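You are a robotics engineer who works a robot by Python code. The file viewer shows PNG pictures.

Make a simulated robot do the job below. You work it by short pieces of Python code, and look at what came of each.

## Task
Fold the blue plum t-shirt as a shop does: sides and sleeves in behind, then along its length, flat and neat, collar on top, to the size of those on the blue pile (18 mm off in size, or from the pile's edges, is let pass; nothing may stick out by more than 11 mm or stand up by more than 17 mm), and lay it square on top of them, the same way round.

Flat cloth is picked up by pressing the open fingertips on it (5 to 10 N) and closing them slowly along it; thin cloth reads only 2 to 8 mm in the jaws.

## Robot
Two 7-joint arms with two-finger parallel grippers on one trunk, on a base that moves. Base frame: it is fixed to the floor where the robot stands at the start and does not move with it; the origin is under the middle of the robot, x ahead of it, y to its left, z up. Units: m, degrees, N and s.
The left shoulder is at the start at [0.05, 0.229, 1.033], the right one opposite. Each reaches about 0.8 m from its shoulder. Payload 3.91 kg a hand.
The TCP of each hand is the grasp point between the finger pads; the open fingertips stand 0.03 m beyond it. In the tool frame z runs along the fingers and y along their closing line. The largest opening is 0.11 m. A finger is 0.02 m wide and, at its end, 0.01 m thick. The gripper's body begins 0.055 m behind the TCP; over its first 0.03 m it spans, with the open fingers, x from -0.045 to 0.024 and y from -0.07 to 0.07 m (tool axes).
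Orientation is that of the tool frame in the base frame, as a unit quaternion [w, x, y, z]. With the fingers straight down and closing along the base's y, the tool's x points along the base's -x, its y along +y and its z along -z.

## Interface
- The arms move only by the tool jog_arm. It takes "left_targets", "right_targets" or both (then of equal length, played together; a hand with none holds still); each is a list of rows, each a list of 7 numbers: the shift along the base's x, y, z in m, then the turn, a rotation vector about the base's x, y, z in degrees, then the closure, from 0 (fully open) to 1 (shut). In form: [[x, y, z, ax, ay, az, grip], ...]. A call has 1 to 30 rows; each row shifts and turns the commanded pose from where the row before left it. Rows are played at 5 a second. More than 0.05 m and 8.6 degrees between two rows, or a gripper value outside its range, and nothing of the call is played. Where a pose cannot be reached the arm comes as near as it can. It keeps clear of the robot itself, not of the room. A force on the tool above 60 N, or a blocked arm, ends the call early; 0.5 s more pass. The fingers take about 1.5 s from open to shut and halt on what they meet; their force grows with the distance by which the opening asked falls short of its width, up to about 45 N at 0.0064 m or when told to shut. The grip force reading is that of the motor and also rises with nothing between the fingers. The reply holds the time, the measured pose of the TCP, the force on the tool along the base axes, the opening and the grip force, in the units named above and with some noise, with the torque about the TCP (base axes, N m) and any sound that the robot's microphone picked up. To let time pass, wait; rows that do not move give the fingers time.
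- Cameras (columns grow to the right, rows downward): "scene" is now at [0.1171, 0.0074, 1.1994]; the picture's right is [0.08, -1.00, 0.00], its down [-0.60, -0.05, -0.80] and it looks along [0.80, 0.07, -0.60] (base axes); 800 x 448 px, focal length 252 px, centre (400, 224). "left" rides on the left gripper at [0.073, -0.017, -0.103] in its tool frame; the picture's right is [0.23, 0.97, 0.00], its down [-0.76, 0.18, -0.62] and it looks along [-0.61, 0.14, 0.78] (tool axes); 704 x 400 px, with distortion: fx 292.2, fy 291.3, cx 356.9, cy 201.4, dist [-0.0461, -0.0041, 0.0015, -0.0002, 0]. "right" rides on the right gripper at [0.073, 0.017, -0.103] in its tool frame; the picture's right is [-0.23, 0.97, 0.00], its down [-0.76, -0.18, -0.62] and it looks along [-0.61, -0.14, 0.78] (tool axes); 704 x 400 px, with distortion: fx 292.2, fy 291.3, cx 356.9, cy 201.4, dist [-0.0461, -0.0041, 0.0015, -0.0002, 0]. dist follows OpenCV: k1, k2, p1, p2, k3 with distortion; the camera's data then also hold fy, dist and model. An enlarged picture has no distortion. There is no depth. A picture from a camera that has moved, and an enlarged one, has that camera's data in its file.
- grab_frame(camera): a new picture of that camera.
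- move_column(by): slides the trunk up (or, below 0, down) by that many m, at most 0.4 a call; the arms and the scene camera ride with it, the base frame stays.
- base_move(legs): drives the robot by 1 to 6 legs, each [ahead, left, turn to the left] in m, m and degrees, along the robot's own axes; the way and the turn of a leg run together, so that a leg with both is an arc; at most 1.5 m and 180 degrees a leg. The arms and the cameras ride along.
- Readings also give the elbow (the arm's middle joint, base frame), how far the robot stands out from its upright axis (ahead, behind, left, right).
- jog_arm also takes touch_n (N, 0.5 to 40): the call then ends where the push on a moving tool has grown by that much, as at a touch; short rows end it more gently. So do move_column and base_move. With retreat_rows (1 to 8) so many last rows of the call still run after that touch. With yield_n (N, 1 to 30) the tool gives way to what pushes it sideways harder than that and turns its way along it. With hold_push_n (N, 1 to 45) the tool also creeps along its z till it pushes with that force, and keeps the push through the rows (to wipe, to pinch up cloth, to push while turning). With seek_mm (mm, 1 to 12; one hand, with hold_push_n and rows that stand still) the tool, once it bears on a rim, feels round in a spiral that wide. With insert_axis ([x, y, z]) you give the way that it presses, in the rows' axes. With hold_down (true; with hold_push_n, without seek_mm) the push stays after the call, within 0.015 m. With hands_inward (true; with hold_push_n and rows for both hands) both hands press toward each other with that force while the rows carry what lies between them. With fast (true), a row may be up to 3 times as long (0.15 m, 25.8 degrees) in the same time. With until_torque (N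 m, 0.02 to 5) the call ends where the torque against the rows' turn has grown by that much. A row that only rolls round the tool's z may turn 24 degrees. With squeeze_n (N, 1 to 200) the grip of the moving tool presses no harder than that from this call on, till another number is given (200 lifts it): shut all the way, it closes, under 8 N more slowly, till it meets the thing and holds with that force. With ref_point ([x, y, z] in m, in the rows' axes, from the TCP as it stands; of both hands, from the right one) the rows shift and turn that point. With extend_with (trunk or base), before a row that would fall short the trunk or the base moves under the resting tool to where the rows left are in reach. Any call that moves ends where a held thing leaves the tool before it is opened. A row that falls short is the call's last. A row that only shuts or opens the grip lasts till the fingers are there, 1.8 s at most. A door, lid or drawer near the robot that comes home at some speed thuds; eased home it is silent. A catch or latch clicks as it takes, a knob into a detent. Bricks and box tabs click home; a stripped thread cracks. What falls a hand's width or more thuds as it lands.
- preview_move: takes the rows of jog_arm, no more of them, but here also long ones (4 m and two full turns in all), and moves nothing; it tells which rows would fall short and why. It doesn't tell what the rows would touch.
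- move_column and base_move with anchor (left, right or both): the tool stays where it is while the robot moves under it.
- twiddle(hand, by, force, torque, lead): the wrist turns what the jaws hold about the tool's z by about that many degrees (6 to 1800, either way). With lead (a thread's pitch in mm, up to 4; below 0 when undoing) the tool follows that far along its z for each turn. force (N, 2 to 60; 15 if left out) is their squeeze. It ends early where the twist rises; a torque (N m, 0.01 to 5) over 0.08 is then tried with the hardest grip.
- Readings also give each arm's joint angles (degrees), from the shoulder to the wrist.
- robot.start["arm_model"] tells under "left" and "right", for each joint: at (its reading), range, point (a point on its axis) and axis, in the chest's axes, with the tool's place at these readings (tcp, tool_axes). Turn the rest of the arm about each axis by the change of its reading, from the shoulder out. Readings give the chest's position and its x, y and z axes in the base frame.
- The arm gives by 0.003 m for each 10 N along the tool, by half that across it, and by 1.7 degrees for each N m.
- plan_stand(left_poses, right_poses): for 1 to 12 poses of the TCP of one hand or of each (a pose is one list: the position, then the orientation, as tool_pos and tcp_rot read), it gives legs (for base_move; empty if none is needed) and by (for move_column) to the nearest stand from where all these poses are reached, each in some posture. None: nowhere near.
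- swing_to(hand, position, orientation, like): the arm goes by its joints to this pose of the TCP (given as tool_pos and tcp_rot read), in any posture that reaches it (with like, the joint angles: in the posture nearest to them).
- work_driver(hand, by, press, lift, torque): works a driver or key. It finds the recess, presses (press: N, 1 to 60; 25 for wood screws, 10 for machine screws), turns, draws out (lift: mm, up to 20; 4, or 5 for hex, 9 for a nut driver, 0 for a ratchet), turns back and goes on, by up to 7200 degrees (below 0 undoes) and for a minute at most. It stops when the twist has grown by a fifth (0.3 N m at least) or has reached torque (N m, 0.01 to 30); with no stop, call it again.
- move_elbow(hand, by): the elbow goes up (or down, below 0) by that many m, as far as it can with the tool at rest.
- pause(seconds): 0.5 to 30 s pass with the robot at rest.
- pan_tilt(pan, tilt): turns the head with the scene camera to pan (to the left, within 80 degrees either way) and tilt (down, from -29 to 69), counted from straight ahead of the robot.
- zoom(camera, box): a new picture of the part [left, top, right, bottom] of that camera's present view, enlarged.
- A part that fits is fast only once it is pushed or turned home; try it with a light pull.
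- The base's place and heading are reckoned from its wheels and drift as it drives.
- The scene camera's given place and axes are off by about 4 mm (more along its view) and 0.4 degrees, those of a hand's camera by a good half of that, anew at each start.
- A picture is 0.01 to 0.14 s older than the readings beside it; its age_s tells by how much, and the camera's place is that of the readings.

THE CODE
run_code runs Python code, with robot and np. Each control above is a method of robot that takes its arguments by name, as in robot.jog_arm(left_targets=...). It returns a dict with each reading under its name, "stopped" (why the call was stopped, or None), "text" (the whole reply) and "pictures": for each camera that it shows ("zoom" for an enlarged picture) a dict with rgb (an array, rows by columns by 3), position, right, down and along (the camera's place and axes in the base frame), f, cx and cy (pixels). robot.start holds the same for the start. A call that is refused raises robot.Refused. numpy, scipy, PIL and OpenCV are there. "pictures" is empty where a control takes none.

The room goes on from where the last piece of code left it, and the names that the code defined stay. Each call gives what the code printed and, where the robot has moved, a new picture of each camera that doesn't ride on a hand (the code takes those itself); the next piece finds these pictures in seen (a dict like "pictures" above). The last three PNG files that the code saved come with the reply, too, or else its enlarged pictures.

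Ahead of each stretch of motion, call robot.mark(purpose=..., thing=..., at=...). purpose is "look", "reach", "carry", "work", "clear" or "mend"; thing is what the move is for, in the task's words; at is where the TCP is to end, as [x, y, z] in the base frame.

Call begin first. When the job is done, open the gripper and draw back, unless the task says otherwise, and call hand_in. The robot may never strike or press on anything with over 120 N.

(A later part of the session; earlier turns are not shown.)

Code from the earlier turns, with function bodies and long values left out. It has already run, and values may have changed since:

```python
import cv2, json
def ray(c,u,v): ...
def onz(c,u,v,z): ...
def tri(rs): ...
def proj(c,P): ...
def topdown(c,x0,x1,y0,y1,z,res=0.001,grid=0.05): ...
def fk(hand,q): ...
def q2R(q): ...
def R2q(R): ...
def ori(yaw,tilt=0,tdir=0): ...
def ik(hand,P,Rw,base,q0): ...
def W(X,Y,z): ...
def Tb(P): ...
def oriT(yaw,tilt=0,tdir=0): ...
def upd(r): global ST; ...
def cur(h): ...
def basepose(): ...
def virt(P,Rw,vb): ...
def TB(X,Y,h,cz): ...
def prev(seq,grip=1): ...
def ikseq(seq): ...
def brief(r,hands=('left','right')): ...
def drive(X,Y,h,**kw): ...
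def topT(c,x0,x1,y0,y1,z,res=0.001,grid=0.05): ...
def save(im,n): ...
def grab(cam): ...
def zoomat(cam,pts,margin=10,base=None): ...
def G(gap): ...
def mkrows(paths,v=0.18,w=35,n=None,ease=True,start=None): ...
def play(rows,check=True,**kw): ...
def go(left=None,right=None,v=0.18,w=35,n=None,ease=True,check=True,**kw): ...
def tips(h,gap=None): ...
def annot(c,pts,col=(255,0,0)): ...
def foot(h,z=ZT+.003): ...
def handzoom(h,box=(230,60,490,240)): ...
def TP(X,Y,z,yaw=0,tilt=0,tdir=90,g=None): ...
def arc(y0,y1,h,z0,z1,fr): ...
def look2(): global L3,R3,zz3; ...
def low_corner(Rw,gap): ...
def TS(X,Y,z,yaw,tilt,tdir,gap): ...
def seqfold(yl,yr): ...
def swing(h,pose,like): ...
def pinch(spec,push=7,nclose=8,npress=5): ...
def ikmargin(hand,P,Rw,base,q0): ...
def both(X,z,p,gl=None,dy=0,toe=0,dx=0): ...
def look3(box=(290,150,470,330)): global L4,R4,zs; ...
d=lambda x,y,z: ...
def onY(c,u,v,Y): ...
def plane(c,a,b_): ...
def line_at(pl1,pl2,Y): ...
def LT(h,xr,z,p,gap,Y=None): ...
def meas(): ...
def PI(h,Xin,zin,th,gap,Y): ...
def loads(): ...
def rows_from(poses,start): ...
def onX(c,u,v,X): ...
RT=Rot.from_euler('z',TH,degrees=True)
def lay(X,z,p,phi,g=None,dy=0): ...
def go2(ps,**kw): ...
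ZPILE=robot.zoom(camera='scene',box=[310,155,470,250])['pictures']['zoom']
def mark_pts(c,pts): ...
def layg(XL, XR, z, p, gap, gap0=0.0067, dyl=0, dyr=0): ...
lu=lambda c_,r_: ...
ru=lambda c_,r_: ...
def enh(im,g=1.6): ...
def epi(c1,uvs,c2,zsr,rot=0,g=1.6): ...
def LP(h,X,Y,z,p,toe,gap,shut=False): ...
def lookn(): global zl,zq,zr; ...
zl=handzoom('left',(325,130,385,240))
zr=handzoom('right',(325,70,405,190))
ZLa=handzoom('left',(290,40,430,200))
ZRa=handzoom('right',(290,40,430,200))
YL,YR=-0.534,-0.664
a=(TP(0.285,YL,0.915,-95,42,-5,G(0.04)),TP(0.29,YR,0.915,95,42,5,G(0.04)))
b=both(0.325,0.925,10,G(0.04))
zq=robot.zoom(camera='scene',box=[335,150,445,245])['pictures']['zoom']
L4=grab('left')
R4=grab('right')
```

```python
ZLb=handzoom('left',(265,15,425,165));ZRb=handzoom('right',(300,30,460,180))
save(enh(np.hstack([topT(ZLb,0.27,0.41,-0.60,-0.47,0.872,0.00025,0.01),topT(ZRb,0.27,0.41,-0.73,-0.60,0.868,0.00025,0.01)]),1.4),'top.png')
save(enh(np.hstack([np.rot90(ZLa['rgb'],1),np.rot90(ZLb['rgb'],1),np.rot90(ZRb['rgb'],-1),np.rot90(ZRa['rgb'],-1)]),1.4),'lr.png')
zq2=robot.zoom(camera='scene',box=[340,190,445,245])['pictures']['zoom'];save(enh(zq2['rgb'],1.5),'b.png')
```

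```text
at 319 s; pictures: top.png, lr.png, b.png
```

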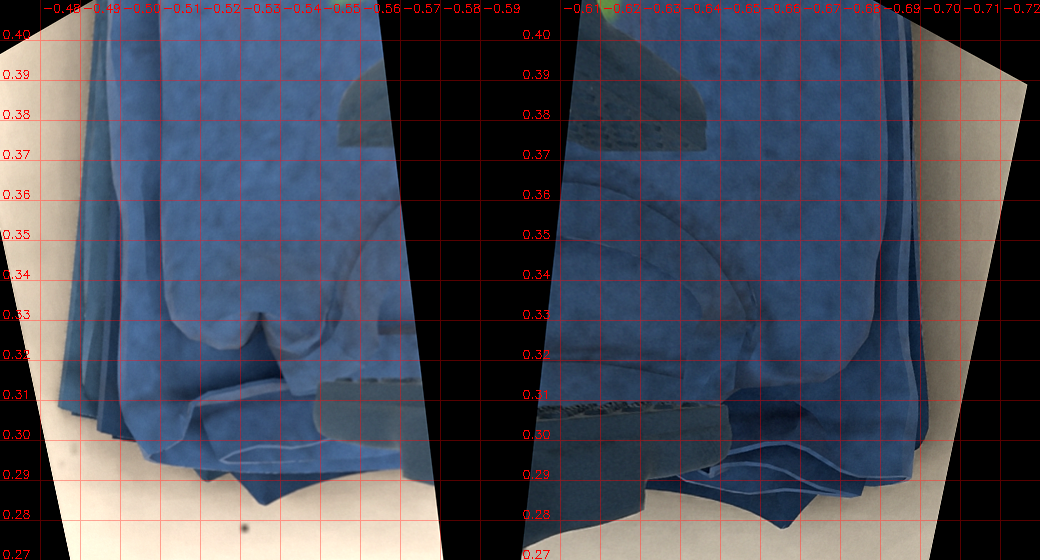

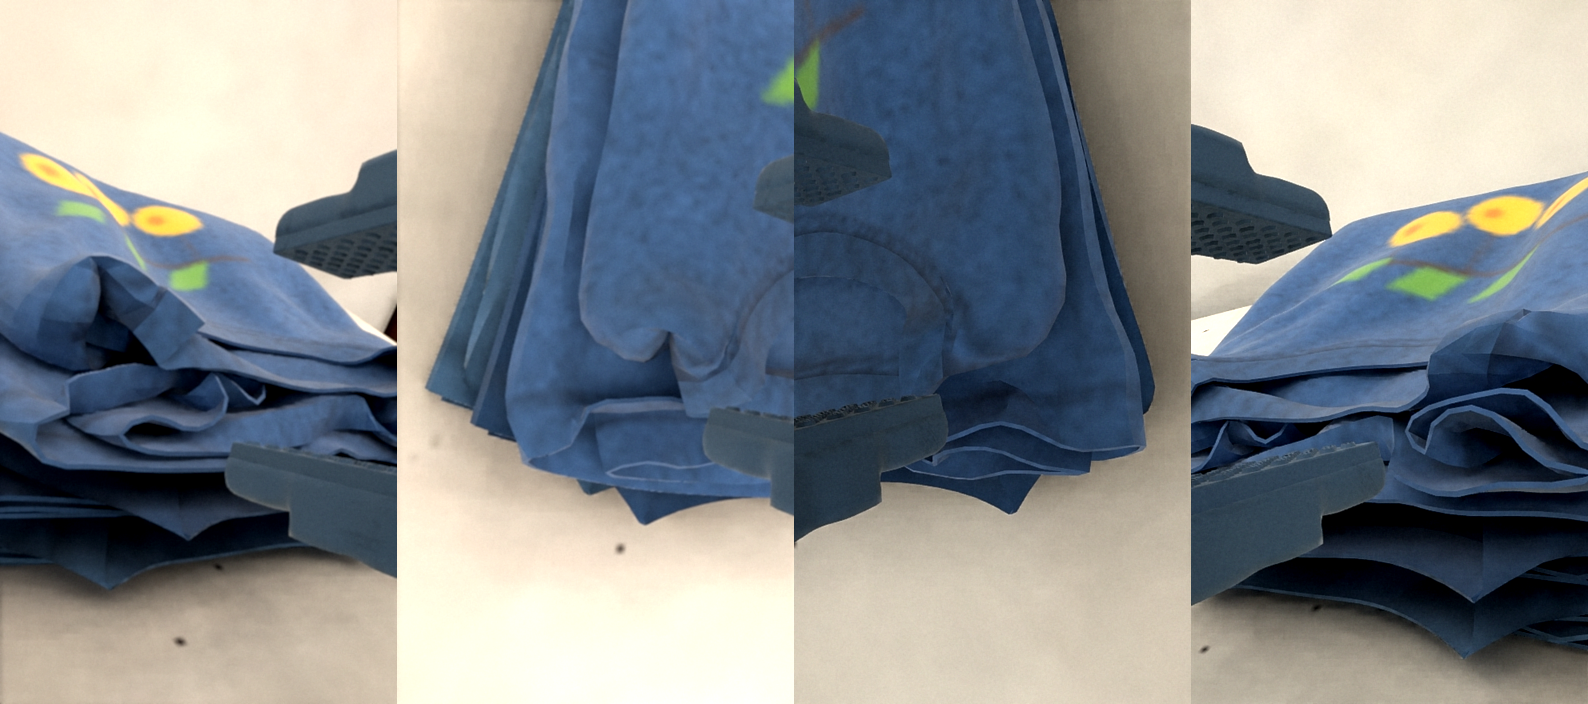

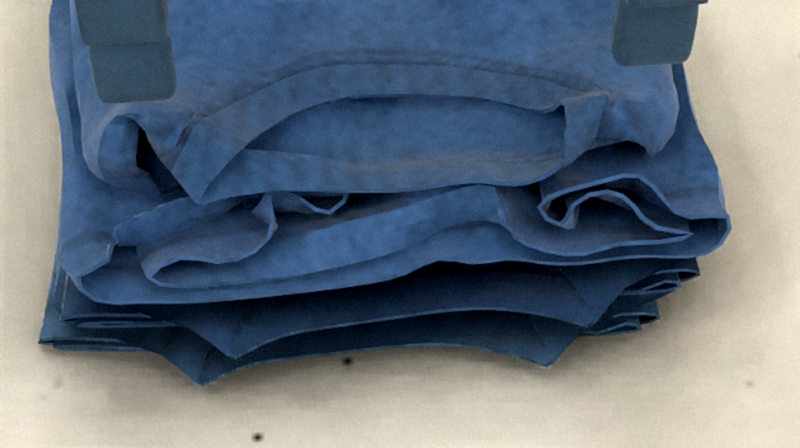

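```python
p1=lambda c_,r_:ray(ZLa,703-r_,c_);p2=lambda c_,r_:ray(ZLb,703-r_,c_-397)
p3=lambda c_,r_:ray(ZRb,r_,396-(c_-794));p4=lambda c_,r_:ray(ZRa,r_,396-(c_-1191))
for nm,rs in[('L apex',[p1(100,257),p2(667,331)]),('L neck',[p1(168,370),p2(688,417)]),('L flap corner',[p1(72,378),p2(585,408)]),('L flap top',[p1(130,364),p2(660,398)]),('L hem corner',[p1(35,425),p2(520,460)]),('L outer lobe',[p1(60,365),p2(625,358)]),
 ('L pile neck',[p1(188,540),p2(645,523)]),('L dot',[p1(181,641),p2(620,549)]),
 ('R crest',[p4(1525,311),p3(950,335)]),('R loop',[p4(1495,388),p3(1000,422)]),('R neck',[p4(1425,398),p3(935,392)]),('R pile neck',[p4(1475,600),p3(1015,513)])]:
    p,e=tri(rs);print(nm,Tb(p),np.round(e,4))
# scene + hand
for nm,rs in[('R crest s',[ray(zq2,607,93),p3(950,335)]),('R loop s',[ray(zq2,635,175),p3(1000,422)]),('R hem corner s',[ray(zq2,729,222),p3(1143,447)]),('R sh s',[ray(zq2,655,152),p3(1025,357)]),('L apex s',[ray(zq2,132,114),p2(667,331)]),('L neck s',[ray(zq2,200,204),p2(688,417)])]:
    p,e=tri(rs);print(nm,Tb(p),np.round(e,4))
```

```text
L apex [ 0.3279 -0.5287  0.8873] [0.0005 0.0005]
L neck [ 0.3113 -0.5477  0.8656] [0.0013 0.0013]
L flap corner [ 0.3102 -0.5222  0.8611] [0.0014 0.0014]
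L flap top [ 0.3155 -0.5394  0.8642] [0.001 0.001]
L hem corner [ 0.2964 -0.5106  0.8556] [0.0011 0.0011]
L outer lobe [ 0.3263 -0.5294  0.8569] [0.0008 0.0008]
L pile neck [ 0.2836 -0.5541  0.8303] [0.0005 0.0005]
L dot [ 0.2748 -0.5582  0.8039] [0.0006 0.0006]
R crest [ 0.3211 -0.6641  0.8804] [0.0015 0.0015]
R loop [ 0.2987 -0.6662  0.8717] [0.0019 0.0019]
R neck [ 0.3081 -0.6456  0.8662] [0.0042 0.0042]
R pile neck [ 0.2771 -0.6538  0.8329] [0.0006 0.0006]
R crest s [ 0.3231 -0.6593  0.8797] [0.0032 0.0032]
R loop s [ 0.3011 -0.6643  0.8681] [0.0026 0.0026]
R hem corner s [ 0.2923 -0.6919  0.8548] [0.0027 0.0027]
R sh s [ 0.3161 -0.6723  0.8627] [0.0015 0.0015]
L apex s [ 0.3248 -0.5232  0.8902] [0.0041 0.0041]
L neck s [ 0.3088 -0.5405  0.8686] [0.0048 0.0048]
at 319 s; pictures: none, as the robot has not moved
```

```python
def SP(h,X,Y,z,t,gap,shut=False,yaw=0):
    s_=-1 if h=='left' else 1;tr=np.radians(t)
    M=np.array([X,Y,z])+np.array([0,s_*np.cos(tr),np.sin(tr)])*gap/2
    return TP(M[0],M[1],M[2],yaw,t,90*s_,1.0 if shut else G(gap))
for h in('left','right'):
    t_=SP(h,0.34,-0.5,0.86,35,0.04);print(h,np.round(RT.inv().apply(t_[1].apply(np.eye(3))),2).tolist())
b0=basepose()
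seq=[(b0,TP(0.335,-0.51,0.925,-45,15,-90),TP(0.33,-0.69,0.925,45,15,90)),
 (b0,SP('left',0.345,-0.50,0.88,35,0.04),SP('right',0.338,-0.70,0.88,35,0.04)),
 (b0,SP('left',0.345,-0.512,0.86,35,0.04),SP('right',0.338,-0.69,0.858,35,0.04)),
 (b0,SP('left',0.33,-0.515,0.885,55,0.004),SP('right',0.325,-0.685,0.885,55,0.004)),
 (b0,SP('left',0.315,-0.515,0.865,65,0.004),SP('right',0.31,-0.685,0.865,65,0.004)),
 (b0,SP('left',0.315,-0.47,0.87,65,0.03),SP('right',0.31,-0.73,0.87,65,0.03))]
ikseq(seq);print(prev(seq)['text'])
print([j['range'] for j in (robot.start['arm_model']['left']['joints'] if 'joints' in robot.start['arm_model']['left'] else [])])
```

```text
left [[-1.0, -0.0, -0.0], [0.0, 0.82, -0.57], [0.0, -0.57, -0.82]]
right [[-1.0, 0.0, -0.0], [-0.0, 0.82, 0.57], [0.0, 0.57, -0.82]]
 [ 92  22 -89  77 101 -80   8] e0/0 | [ 89  40 -84  88  99 -84   5] e0/0 |
 [ 83  29 -86  78 110 -65  40] e0/0 | [ 79  46 -81  85 111 -68  35] e0/0 |
 [ 81  27 -87  76 109 -63  40] e0/0 | [ 77  45 -82  85 109 -66  35] e0/0 |
 [ 69  36 -76  81 121 -57  25] e0/0 | [ 66  51 -72  85 126 -62  18] e0/0 |
 [ 59  38 -70  81 128 -54  14] e0/0 | [ 56  52 -67  84 136 -60   6] e0/0 |
 [ 60  43 -68  82 131 -59  13] e0/0 | [ 56  56 -65  82 138 -65   5] e0/0 |
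every row is in reach
[]
at 319 s; pictures: scene
```

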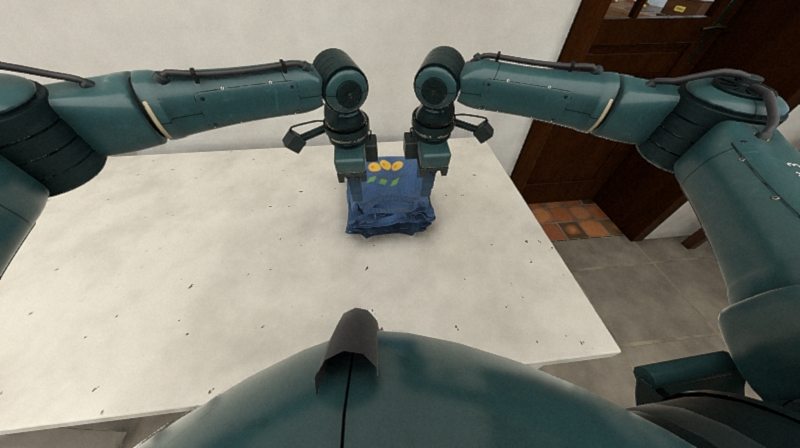

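```python
robot.mark(purpose='mend',thing='shoulders of the blue plum t-shirt',at=[float(x) for x in W(0.34,-0.60,0.885)])
r=go(left=[TP(0.338,-0.515,0.922,-40,17,-90),SP('left',0.345,-0.502,0.880,35,0.04)],right=[TP(0.332,-0.685,0.922,40,17,90),SP('right',0.338,-0.698,0.878,35,0.04)],v=0.08,w=35)
def looks(box=(250,70,470,230)):
    global zq,zl,zr
    zq=robot.zoom(camera='scene',box=[330,150,450,245])['pictures']['zoom'];save(enh(zq['rgb'],1.3),'b.png')
    zl=handzoom('left',box);zr=handzoom('right',(704-box[2],box[1],704-box[0],box[3]))
    save(enh(np.vstack([zl['rgb'],zr['rgb']]),1.4),'lr.png')
looks()
```

```text
t 323.1 stopped: None
  left T [ 0.3454 -0.5002  0.9168] F [0.5, 0.1, -0.4] gap 0.0394 gf 0.1 q [80.7, 29.1, -82.7, 77.6, 107.5, -66.4, 40.7]
  right T [ 0.3384 -0.6993  0.9149] F [0.2, -0.4, 0.2] gap 0.0413 gf 0.0 q [78.5, 45.9, -80.5, 85.6, 109.7, -68.3, 35.6]
at 323 s; pictures: scene, b.png, lr.png
```

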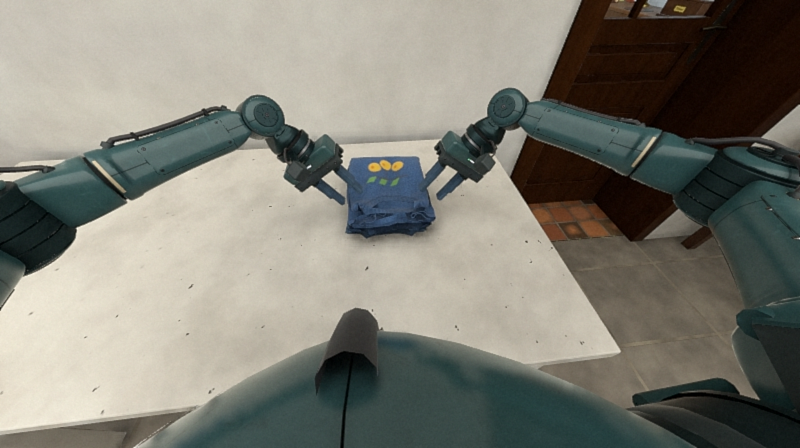

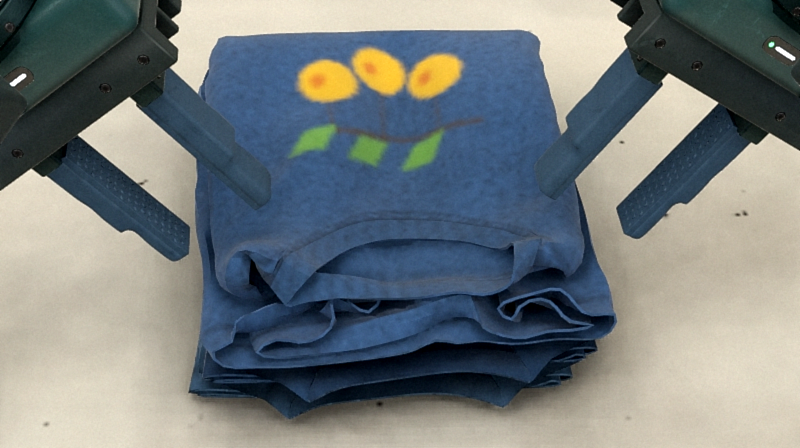

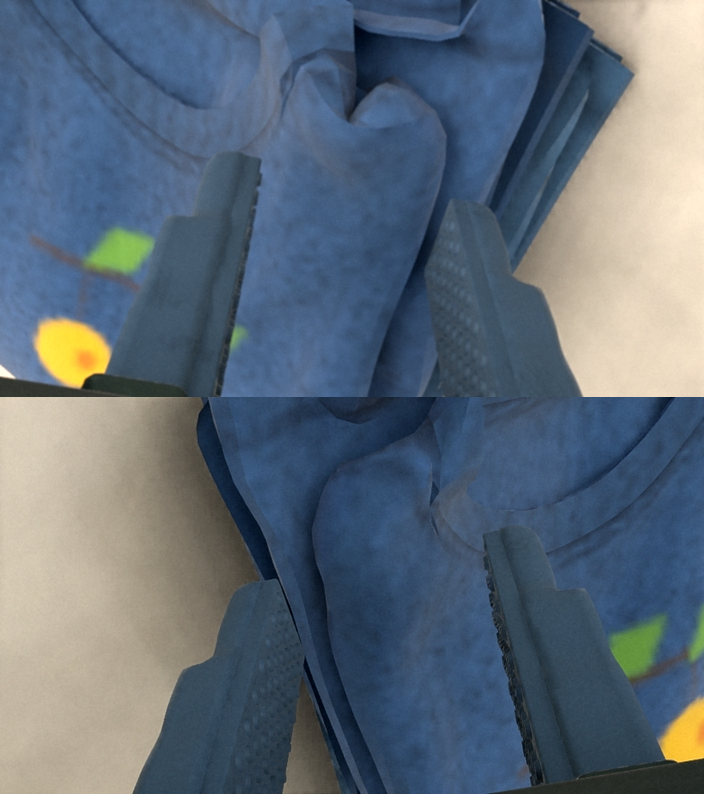

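```python
for h,uv,X in[('left',(190,252),0.335),('right',(622,234),0.328)]:
    print(h,[Tb(t) for t in tips(h)],'scene',onX(zq,*uv,X))
for nm,rs in[('L apex',[ray(zl,350,124),p1(100,257),p2(667,331)]),('L apex s',[ray(zl,350,124),ray(zq,243,250)]),('L hem flap corner',[ray(zl,466,36),p1(72,378),p2(585,408)]),('R crest',[ray(zr,436,520-397),p4(1525,311),p3(950,335)]),('R crest s',[ray(zr,436,520-397),ray(zq,541,237)])]:
    p,e=tri(rs);print(nm,Tb(p),np.round(e,4))
for z in(0.855,0.865,0.875):
    print(z,'L edge',Tb(onz(zl,444,150,z)),Tb(onz(zl,425,240,z)),'hem',Tb(onz(zl,500,190,z)),'\n   R edge',Tb(onz(zr,313,535-397,z)),Tb(onz(zr,330,630-397,z)),'hem',Tb(onz(zr,275,550-397,z)))
for X in(0.335,0.345): print('scene L edge',onX(zq,215,262,X),'R edge',onX(zq,584,245,X))
```

```text
left [array([ 0.3454, -0.5335,  0.9036]), array([ 0.3454, -0.5013,  0.8809])] scene [ 0.335  -0.4927  0.8792]
right [array([ 0.3384, -0.699 ,  0.8785]), array([ 0.3384, -0.6652,  0.9022])] scene [ 0.328  -0.6976  0.877 ]
L apex [ 0.3286 -0.5272  0.8866] [0.0037 0.0024 0.0013]
L apex s [ 0.3263 -0.5198  0.8889] [0.0025 0.0025]
L hem flap corner [ 0.3107 -0.5201  0.8604] [0.0044 0.0036 0.0009]
R crest [ 0.3246 -0.6627  0.8809] [0.0049 0.0024 0.0038]
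R crest s [ 0.3306 -0.6582  0.8776] [0.001 0.001]
0.855 L edge [ 0.3389 -0.5139  0.855 ] [ 0.3632 -0.5108  0.855 ] hem [ 0.3416 -0.4972  0.855 ] 
   R edge [ 0.3313 -0.6782  0.855 ] [ 0.357  -0.6817  0.855 ] hem [ 0.3304 -0.6888  0.855 ]
0.865 L edge [ 0.3346 -0.5101  0.865 ] [ 0.3574 -0.5071  0.865 ] hem [ 0.3371 -0.4944  0.865 ] 
   R edge [ 0.327  -0.6826  0.865 ] [ 0.351  -0.6858  0.865 ] hem [ 0.3262 -0.6925  0.865 ]
0.875 L edge [ 0.3304 -0.5062  0.875 ] [ 0.3516 -0.5035  0.875 ] hem [ 0.3327 -0.4917  0.875 ] 
   R edge [ 0.3227 -0.687   0.875 ] [ 0.345 -0.69   0.875] hem [ 0.3219 -0.6962  0.875 ]
scene L edge [ 0.335  -0.5032  0.8717] R edge [ 0.335  -0.6814  0.8649]
scene L edge [ 0.345  -0.5016  0.8623] R edge [ 0.345  -0.6841  0.8554]
at 323 s; pictures: none, as the robot has not moved
```

```python
r=go(left=[SP('left',0.345,-0.501,0.867,36,0.035),SP('left',0.345,-0.510,0.8575,38,0.032)],right=[SP('right',0.339,-0.694,0.866,36,0.035),SP('right',0.339,-0.685,0.8555,38,0.032)],v=0.03,w=20)
looks()
```

```text
t 324.7 stopped: None
  left T [ 0.3448 -0.5039  0.8909] F [0.5, 0.2, -0.4] gap 0.0319 gf 0.0 q [77.6, 29.4, -83.6, 77.1, 108.7, -61.9, 37.7]
  right T [ 0.3395 -0.6908  0.8889] F [0.1, -0.3, 0.2] gap 0.0313 gf 0.1 q [74.4, 44.9, -79.8, 83.8, 110.8, -65.0, 32.3]
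at 325 s; pictures: scene, b.png, lr.png
```

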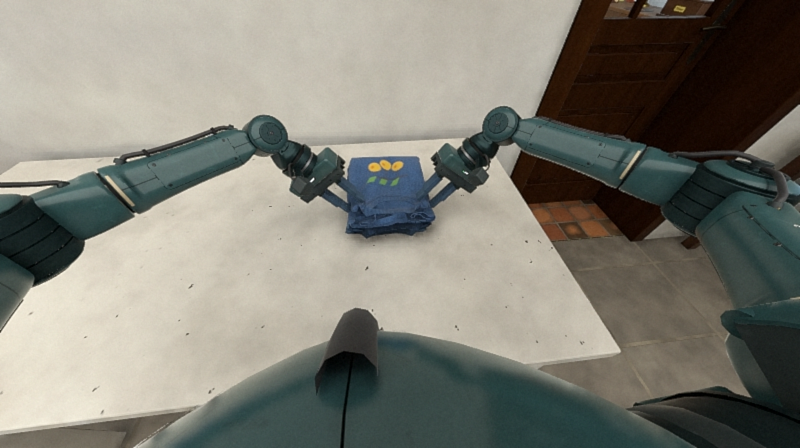

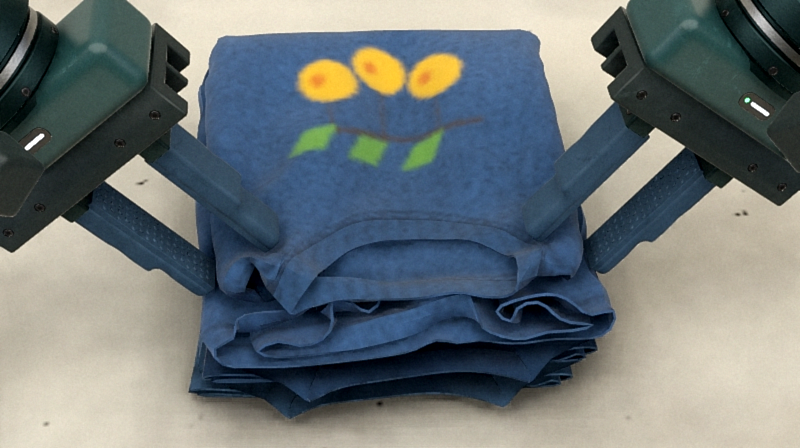

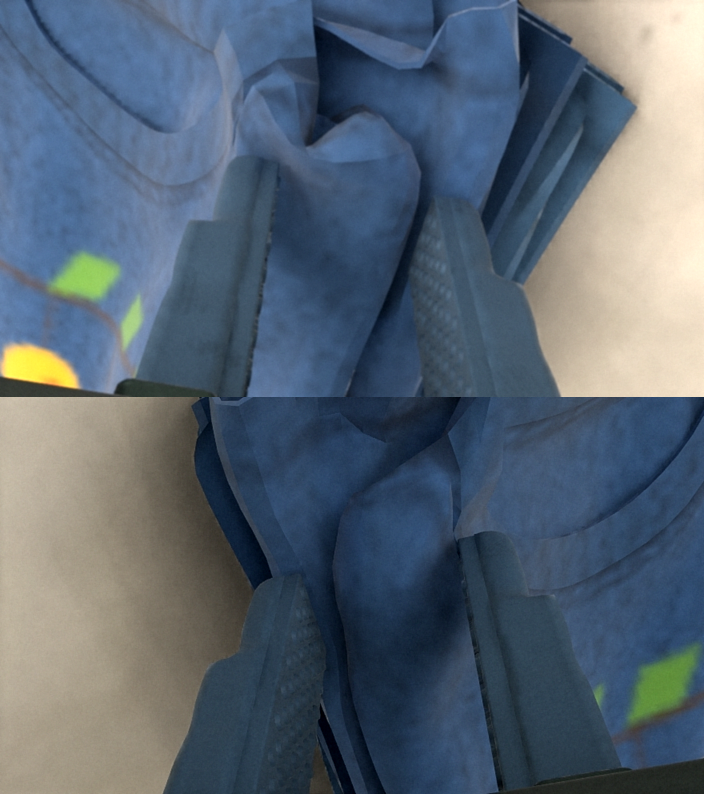

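```python
r=go(left=[SP('left',0.345,-0.514,0.8585,40,0.004)],right=[SP('right',0.339,-0.680,0.8575,40,0.004)],n=6,ease=False)
r=play({'left_targets':[[0,0,0,0,0,0,1.0]],'right_targets':[[0,0,0,0,0,0,1.0]]},check=False)
looks()
```

```text
t 326.7 stopped: stopped in row 6 (left hand): the held thing left the tool; the commanded pose is now the measured one
  left T [ 0.3452 -0.4972  0.883 ] F [0.8, -1.1, 0.6] gap 0.0046 gf 6.0 q [75.7, 30.4, -82.5, 76.6, 109.7, -61.4, 34.6]
  right T [ 0.3384 -0.6974  0.8815] F [0.4, 0.9, 0.7] gap 0.0043 gf 5.1 q [72.2, 46.0, -78.7, 83.5, 112.2, -63.9, 29.3]
t 331.9 stopped: None
  left T [ 0.3451 -0.4973  0.8831] F [0.7, -0.9, 0.1] gap 0.0046 gf 6.2 q [75.6, 30.4, -82.4, 76.7, 109.7, -61.3, 34.6]
  right T [ 0.3384 -0.6974  0.8816] F [0.4, 0.9, 0.5] gap 0.0043 gf 5.3 q [72.3, 46.0, -78.7, 83.5, 112.2, -64.0, 29.3]
at 332 s; pictures: scene, b.png, lr.png
```

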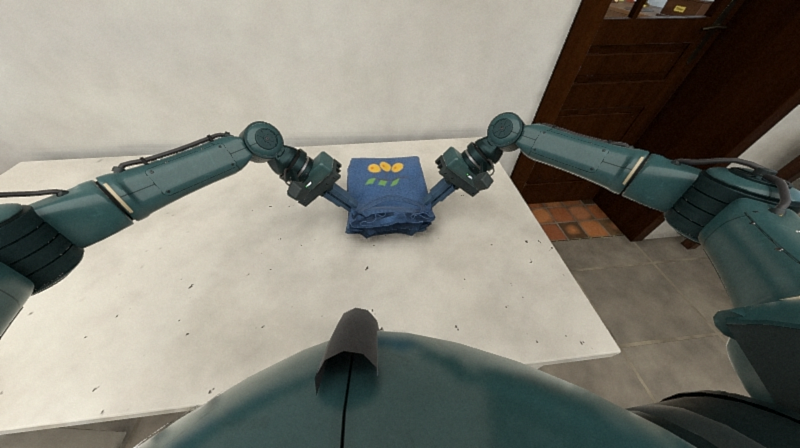

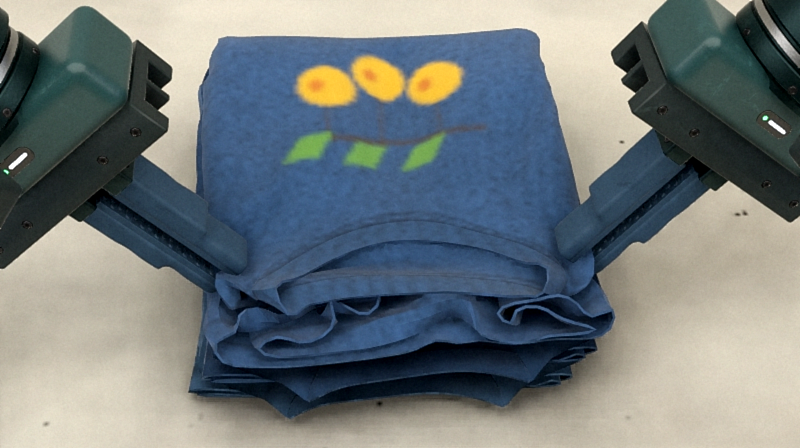

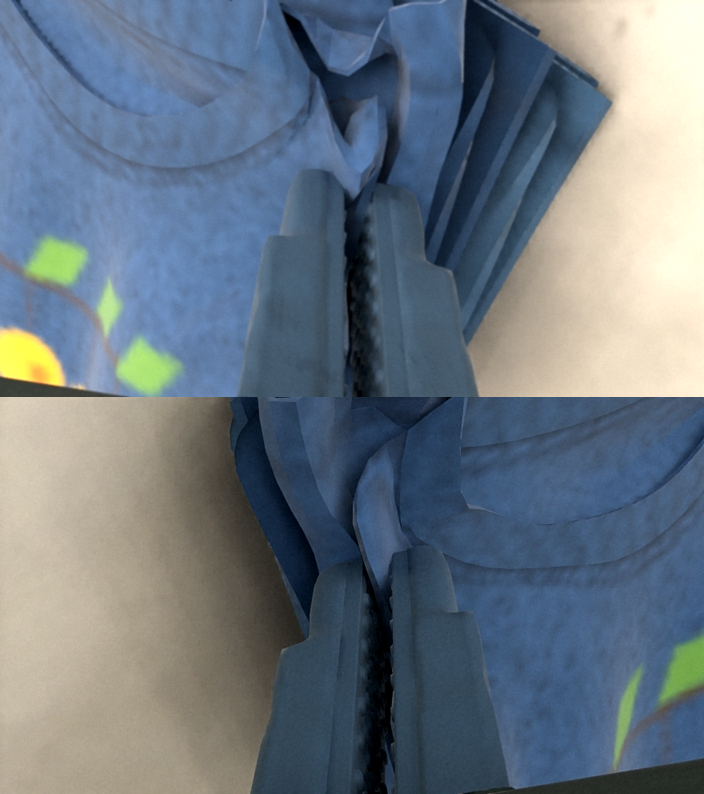

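```python
robot.mark(purpose='work',thing='collar half of the blue plum t-shirt',at=[float(x) for x in W(0.31,-0.60,0.885)])
r=go(left=[SP('left',0.343,-0.519,0.875,48,0.004,True),SP('left',0.322,-0.519,0.880,56,0.004,True)],right=[SP('right',0.337,-0.676,0.874,48,0.004,True),SP('right',0.316,-0.676,0.879,56,0.004,True)],v=0.03,w=15)
looks((230,30,490,230))
```

```text
t 333.9 stopped: None
  left T [ 0.3225 -0.4956  0.8984] F [1.0, -0.3, -0.7] gap 0.0043 gf 5.1 q [66.3, 36.7, -73.4, 82.7, 119.4, -56.4, 26.0]
  right T [ 0.3163 -0.6998  0.8975] F [0.3, -0.2, 0.0] gap 0.0043 gf 5.0 q [62.8, 51.8, -70.3, 87.7, 125.1, -59.5, 19.1]
at 334 s; pictures: scene, b.png, lr.png
```

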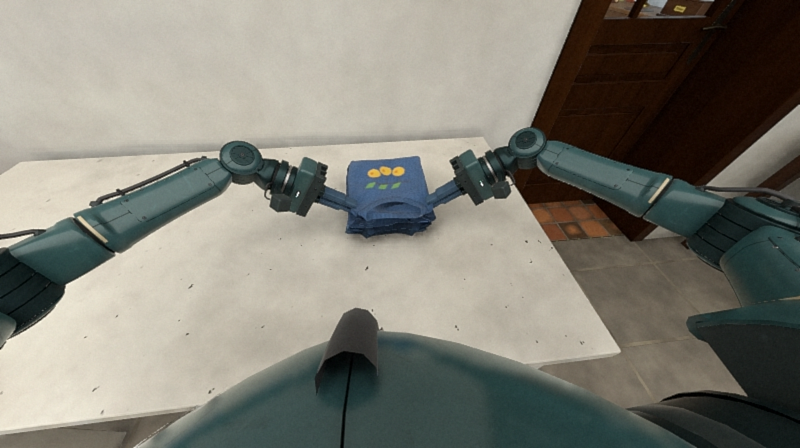

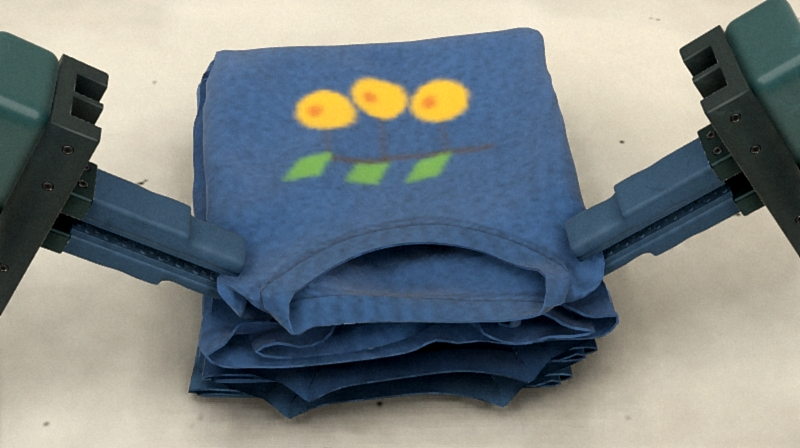

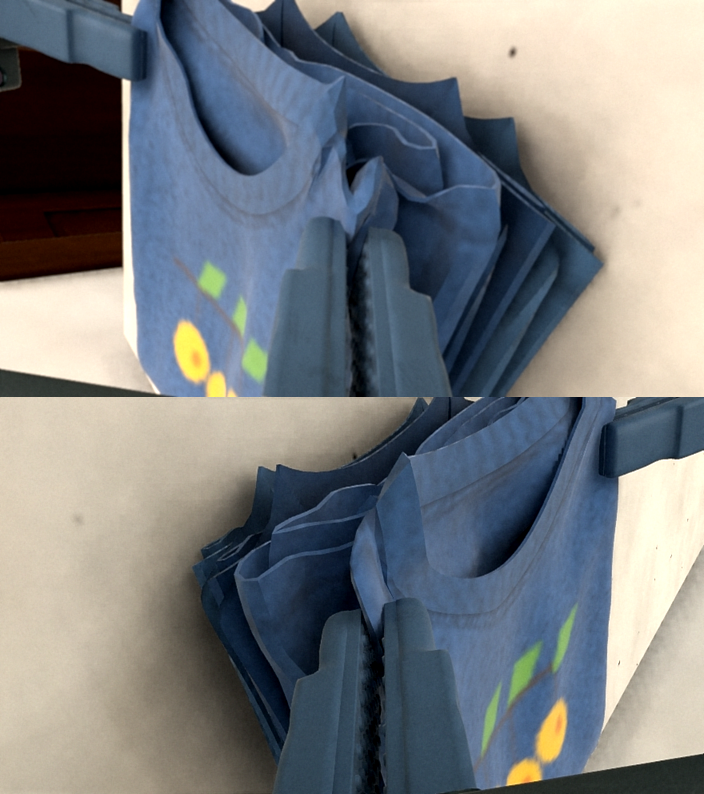

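```python
for nm,rs in[('L neck',[ray(zl,343,78),ray(zq,292,335)]),('R neck',[ray(zr,405,56),ray(zq,545,318)]),('L pile neck',[ray(zl,456,78),ray(zq,308,401)]),('R pile neck',[ray(zr,277,66),ray(zq,528,381)]),('L bot neck',[ray(zl,513,118),ray(zq,289,418)]),('R bot neck',[ray(zr,260,68),ray(zq,503,406)]),('L hem corner',[ray(zl,499,182),ray(zq,207,350)]),('R hem corner',[ray(zr,238,170),ray(zq,616,322)]),('plum M',[ray(zl,215,385),ray(zq,366,97)])]:
    p,e=tri(rs);print(nm,Tb(p),np.round(e,4))
for z in(0.86,0.87,0.88): print(z,Tb(onz(zq,222,52,z)),Tb(onz(zq,380,43,z)),Tb(onz(zq,535,30,z)))
save(np.hstack([topT(ZPILE,0.24,0.56,-0.73,-0.47,0.838,0.0007,0.02),topT(zq,0.24,0.56,-0.73,-0.47,0.872,0.0007,0.02)]),'top.png')
L4=grab('left');R4=grab('right');save(enh(np.vstack([L4['rgb'],R4['rgb']]),1.3),'lr.png')
```

```text
L neck [ 0.283  -0.5397  0.8763] [0.0029 0.0029]
R neck [ 0.2742 -0.6507  0.8816] [0.0013 0.0013]
L pile neck [ 0.2815 -0.5435  0.8319] [0.0034 0.0034]
R pile neck [ 0.2761 -0.6465  0.8342] [0.0006 0.0006]
L bot neck [ 0.2889 -0.533   0.8118] [0.0037 0.0037]
R bot neck [ 0.2788 -0.6354  0.8143] [0.0002 0.0002]
L hem corner [ 0.2932 -0.4987  0.8568] [0.0009 0.0009]
R hem corner [ 0.2887 -0.6896  0.8555] [0.0016 0.0016]
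plum M [ 0.4349 -0.5828  0.8828] [0.004 0.004]
0.86 [ 0.5262 -0.5013  0.86  ] [ 0.5256 -0.5944  0.86  ] [ 0.5293 -0.6881  0.86  ]
0.87 [ 0.5111 -0.503   0.87  ] [ 0.5105 -0.5938  0.87  ] [ 0.5141 -0.6851  0.87  ]
0.88 [ 0.496  -0.5047  0.88  ] [ 0.4954 -0.5932  0.88  ] [ 0.4989 -0.6822  0.88  ]
at 334 s; pictures: top.png, lr.png
```

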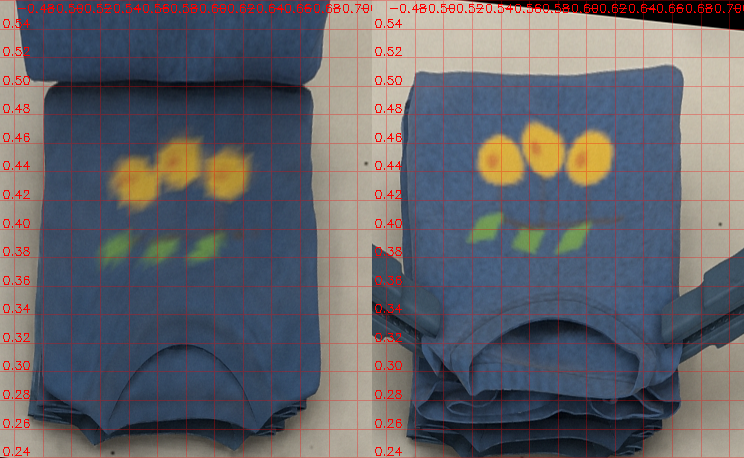

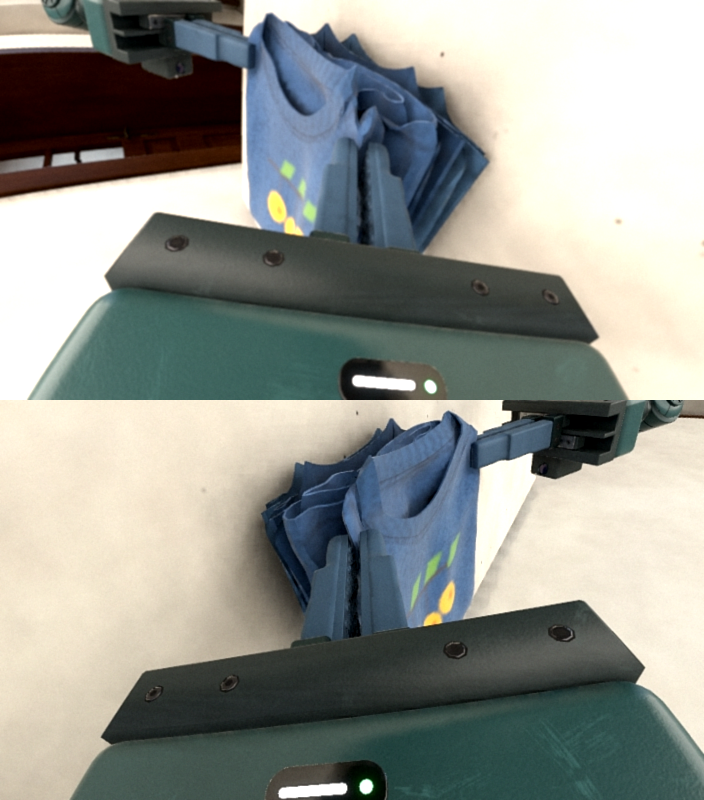

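```python
r=go(left=[SP('left',0.3145,-0.518,0.876,61,0.004,True),SP('left',0.314,-0.517,0.8685,65,0.004,True)],right=[SP('right',0.3115,-0.676,0.875,61,0.004,True),SP('right',0.311,-0.677,0.8675,65,0.004,True)],v=0.03,w=15)
robot.mark(purpose='clear',thing='folded blue plum t-shirt on the blue pile',at=[float(x) for x in W(0.31,-0.60,0.90)])
r=go(left=[SP('left',0.314,-0.517,0.8685,65,0.028)],right=[SP('right',0.311,-0.677,0.8675,65,0.028)],n=5,ease=False)
r=go(left=[SP('left',0.314,-0.492,0.868,65,0.034),SP('left',0.314,-0.465,0.875,62,0.034)],right=[SP('right',0.311,-0.702,0.867,65,0.034),SP('right',0.311,-0.729,0.874,62,0.034)],v=0.035,w=15)
looks((200,10,500,230))
```

```text
t 335.8 stopped: None
  left T [ 0.314  -0.4899  0.8826] F [1.1, -0.8, -0.3] gap 0.0043 gf 5.6 q [58.0, 37.8, -67.9, 82.0, 126.1, -54.9, 15.8]
  right T [ 0.3111 -0.7032  0.8818] F [0.4, 0.3, -0.1] gap 0.0032 gf 45.1 q [54.8, 51.6, -65.4, 84.6, 133.9, -59.1, 8.3]
t 337.4 stopped: None
  left T [ 0.3136 -0.4961  0.8943] F [1.1, -0.1, -0.6] gap 0.0283 gf 0.0 q [59.2, 37.5, -67.9, 82.8, 125.7, -55.1, 17.7]
  right T [ 0.3109 -0.6986  0.8928] F [0.1, -0.3, -0.1] gap 0.0285 gf 0.0 q [55.9, 51.7, -65.4, 85.9, 133.3, -58.9, 10.4]
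t 339.9 stopped: None
  left T [ 0.3137 -0.4472  0.9045] F [0.7, -0.2, -0.7] gap 0.0331 gf 0.1 q [61.2, 43.6, -67.9, 84.1, 126.8, -59.1, 17.4]
  right T [ 0.3104 -0.7479  0.9034] F [-0.1, -0.1, -0.2] gap 0.0345 gf 0.0 q [57.8, 56.9, -65.5, 84.7, 134.8, -64.2, 8.7]
at 340 s; pictures: scene, b.png, lr.png
```

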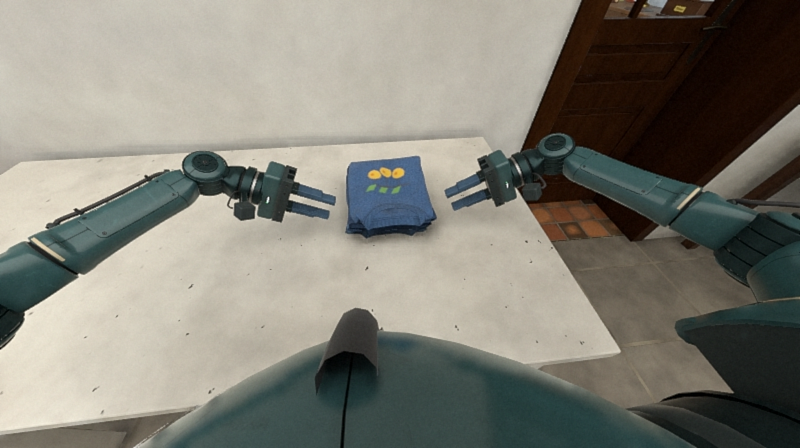

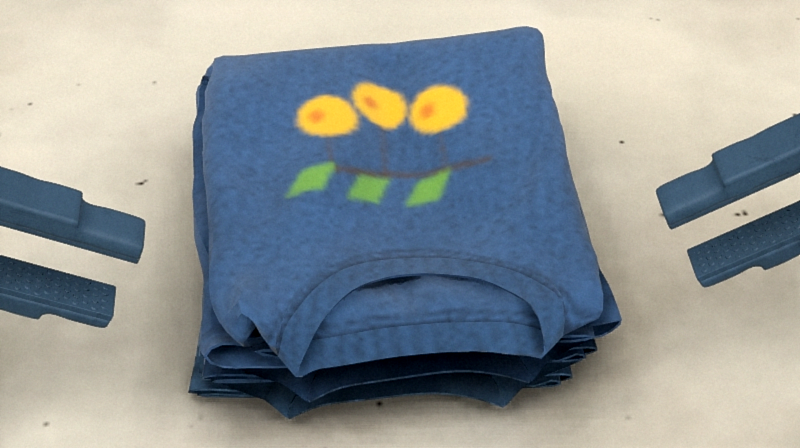

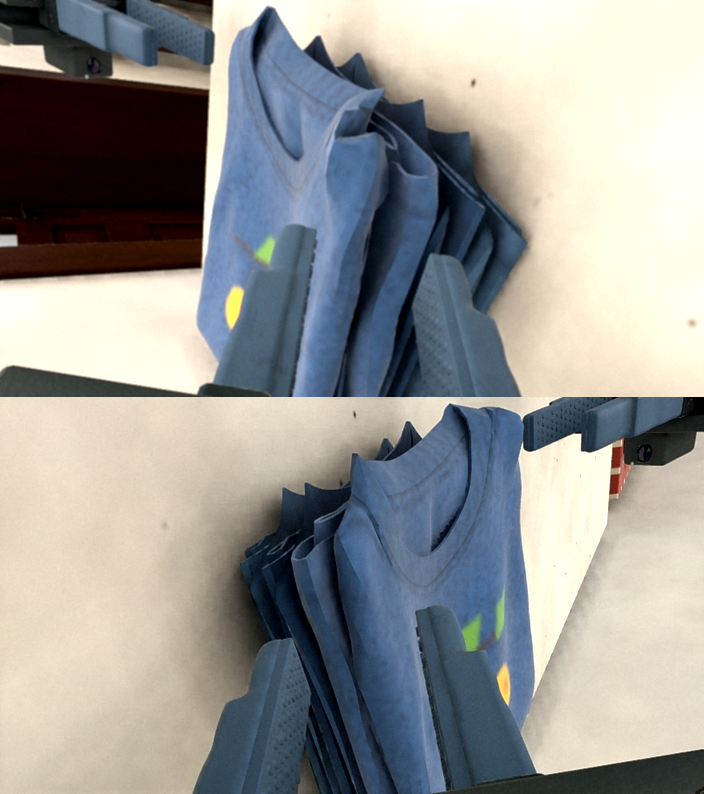

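```python
zq=robot.zoom(camera='scene',box=[330,148,450,245])['pictures']['zoom'];save(enh(zq['rgb'],1.4),'b.png')
zl=handzoom('left',(240,0,460,240));zr=handzoom('right',(244,0,464,240))
save(enh(np.hstack([np.rot90(zl['rgb'],1),np.rot90(zr['rgb'],-1)]),1.4),'lr0.png')
A=cv2.resize(enh(zl['rgb'],1.4)[:,140:560],None,fx=2,fy=2,interpolation=cv2.INTER_CUBIC);B=cv2.resize(enh(zr['rgb'],1.6)[:,140:560],None,fx=2,fy=2,interpolation=cv2.INTER_CUBIC)
save(np.hstack([A,B]),'lr.png');print(A.shape)
```

```text
(794, 840, 3)
at 340 s; pictures: b.png, lr0.png, lr.png
```

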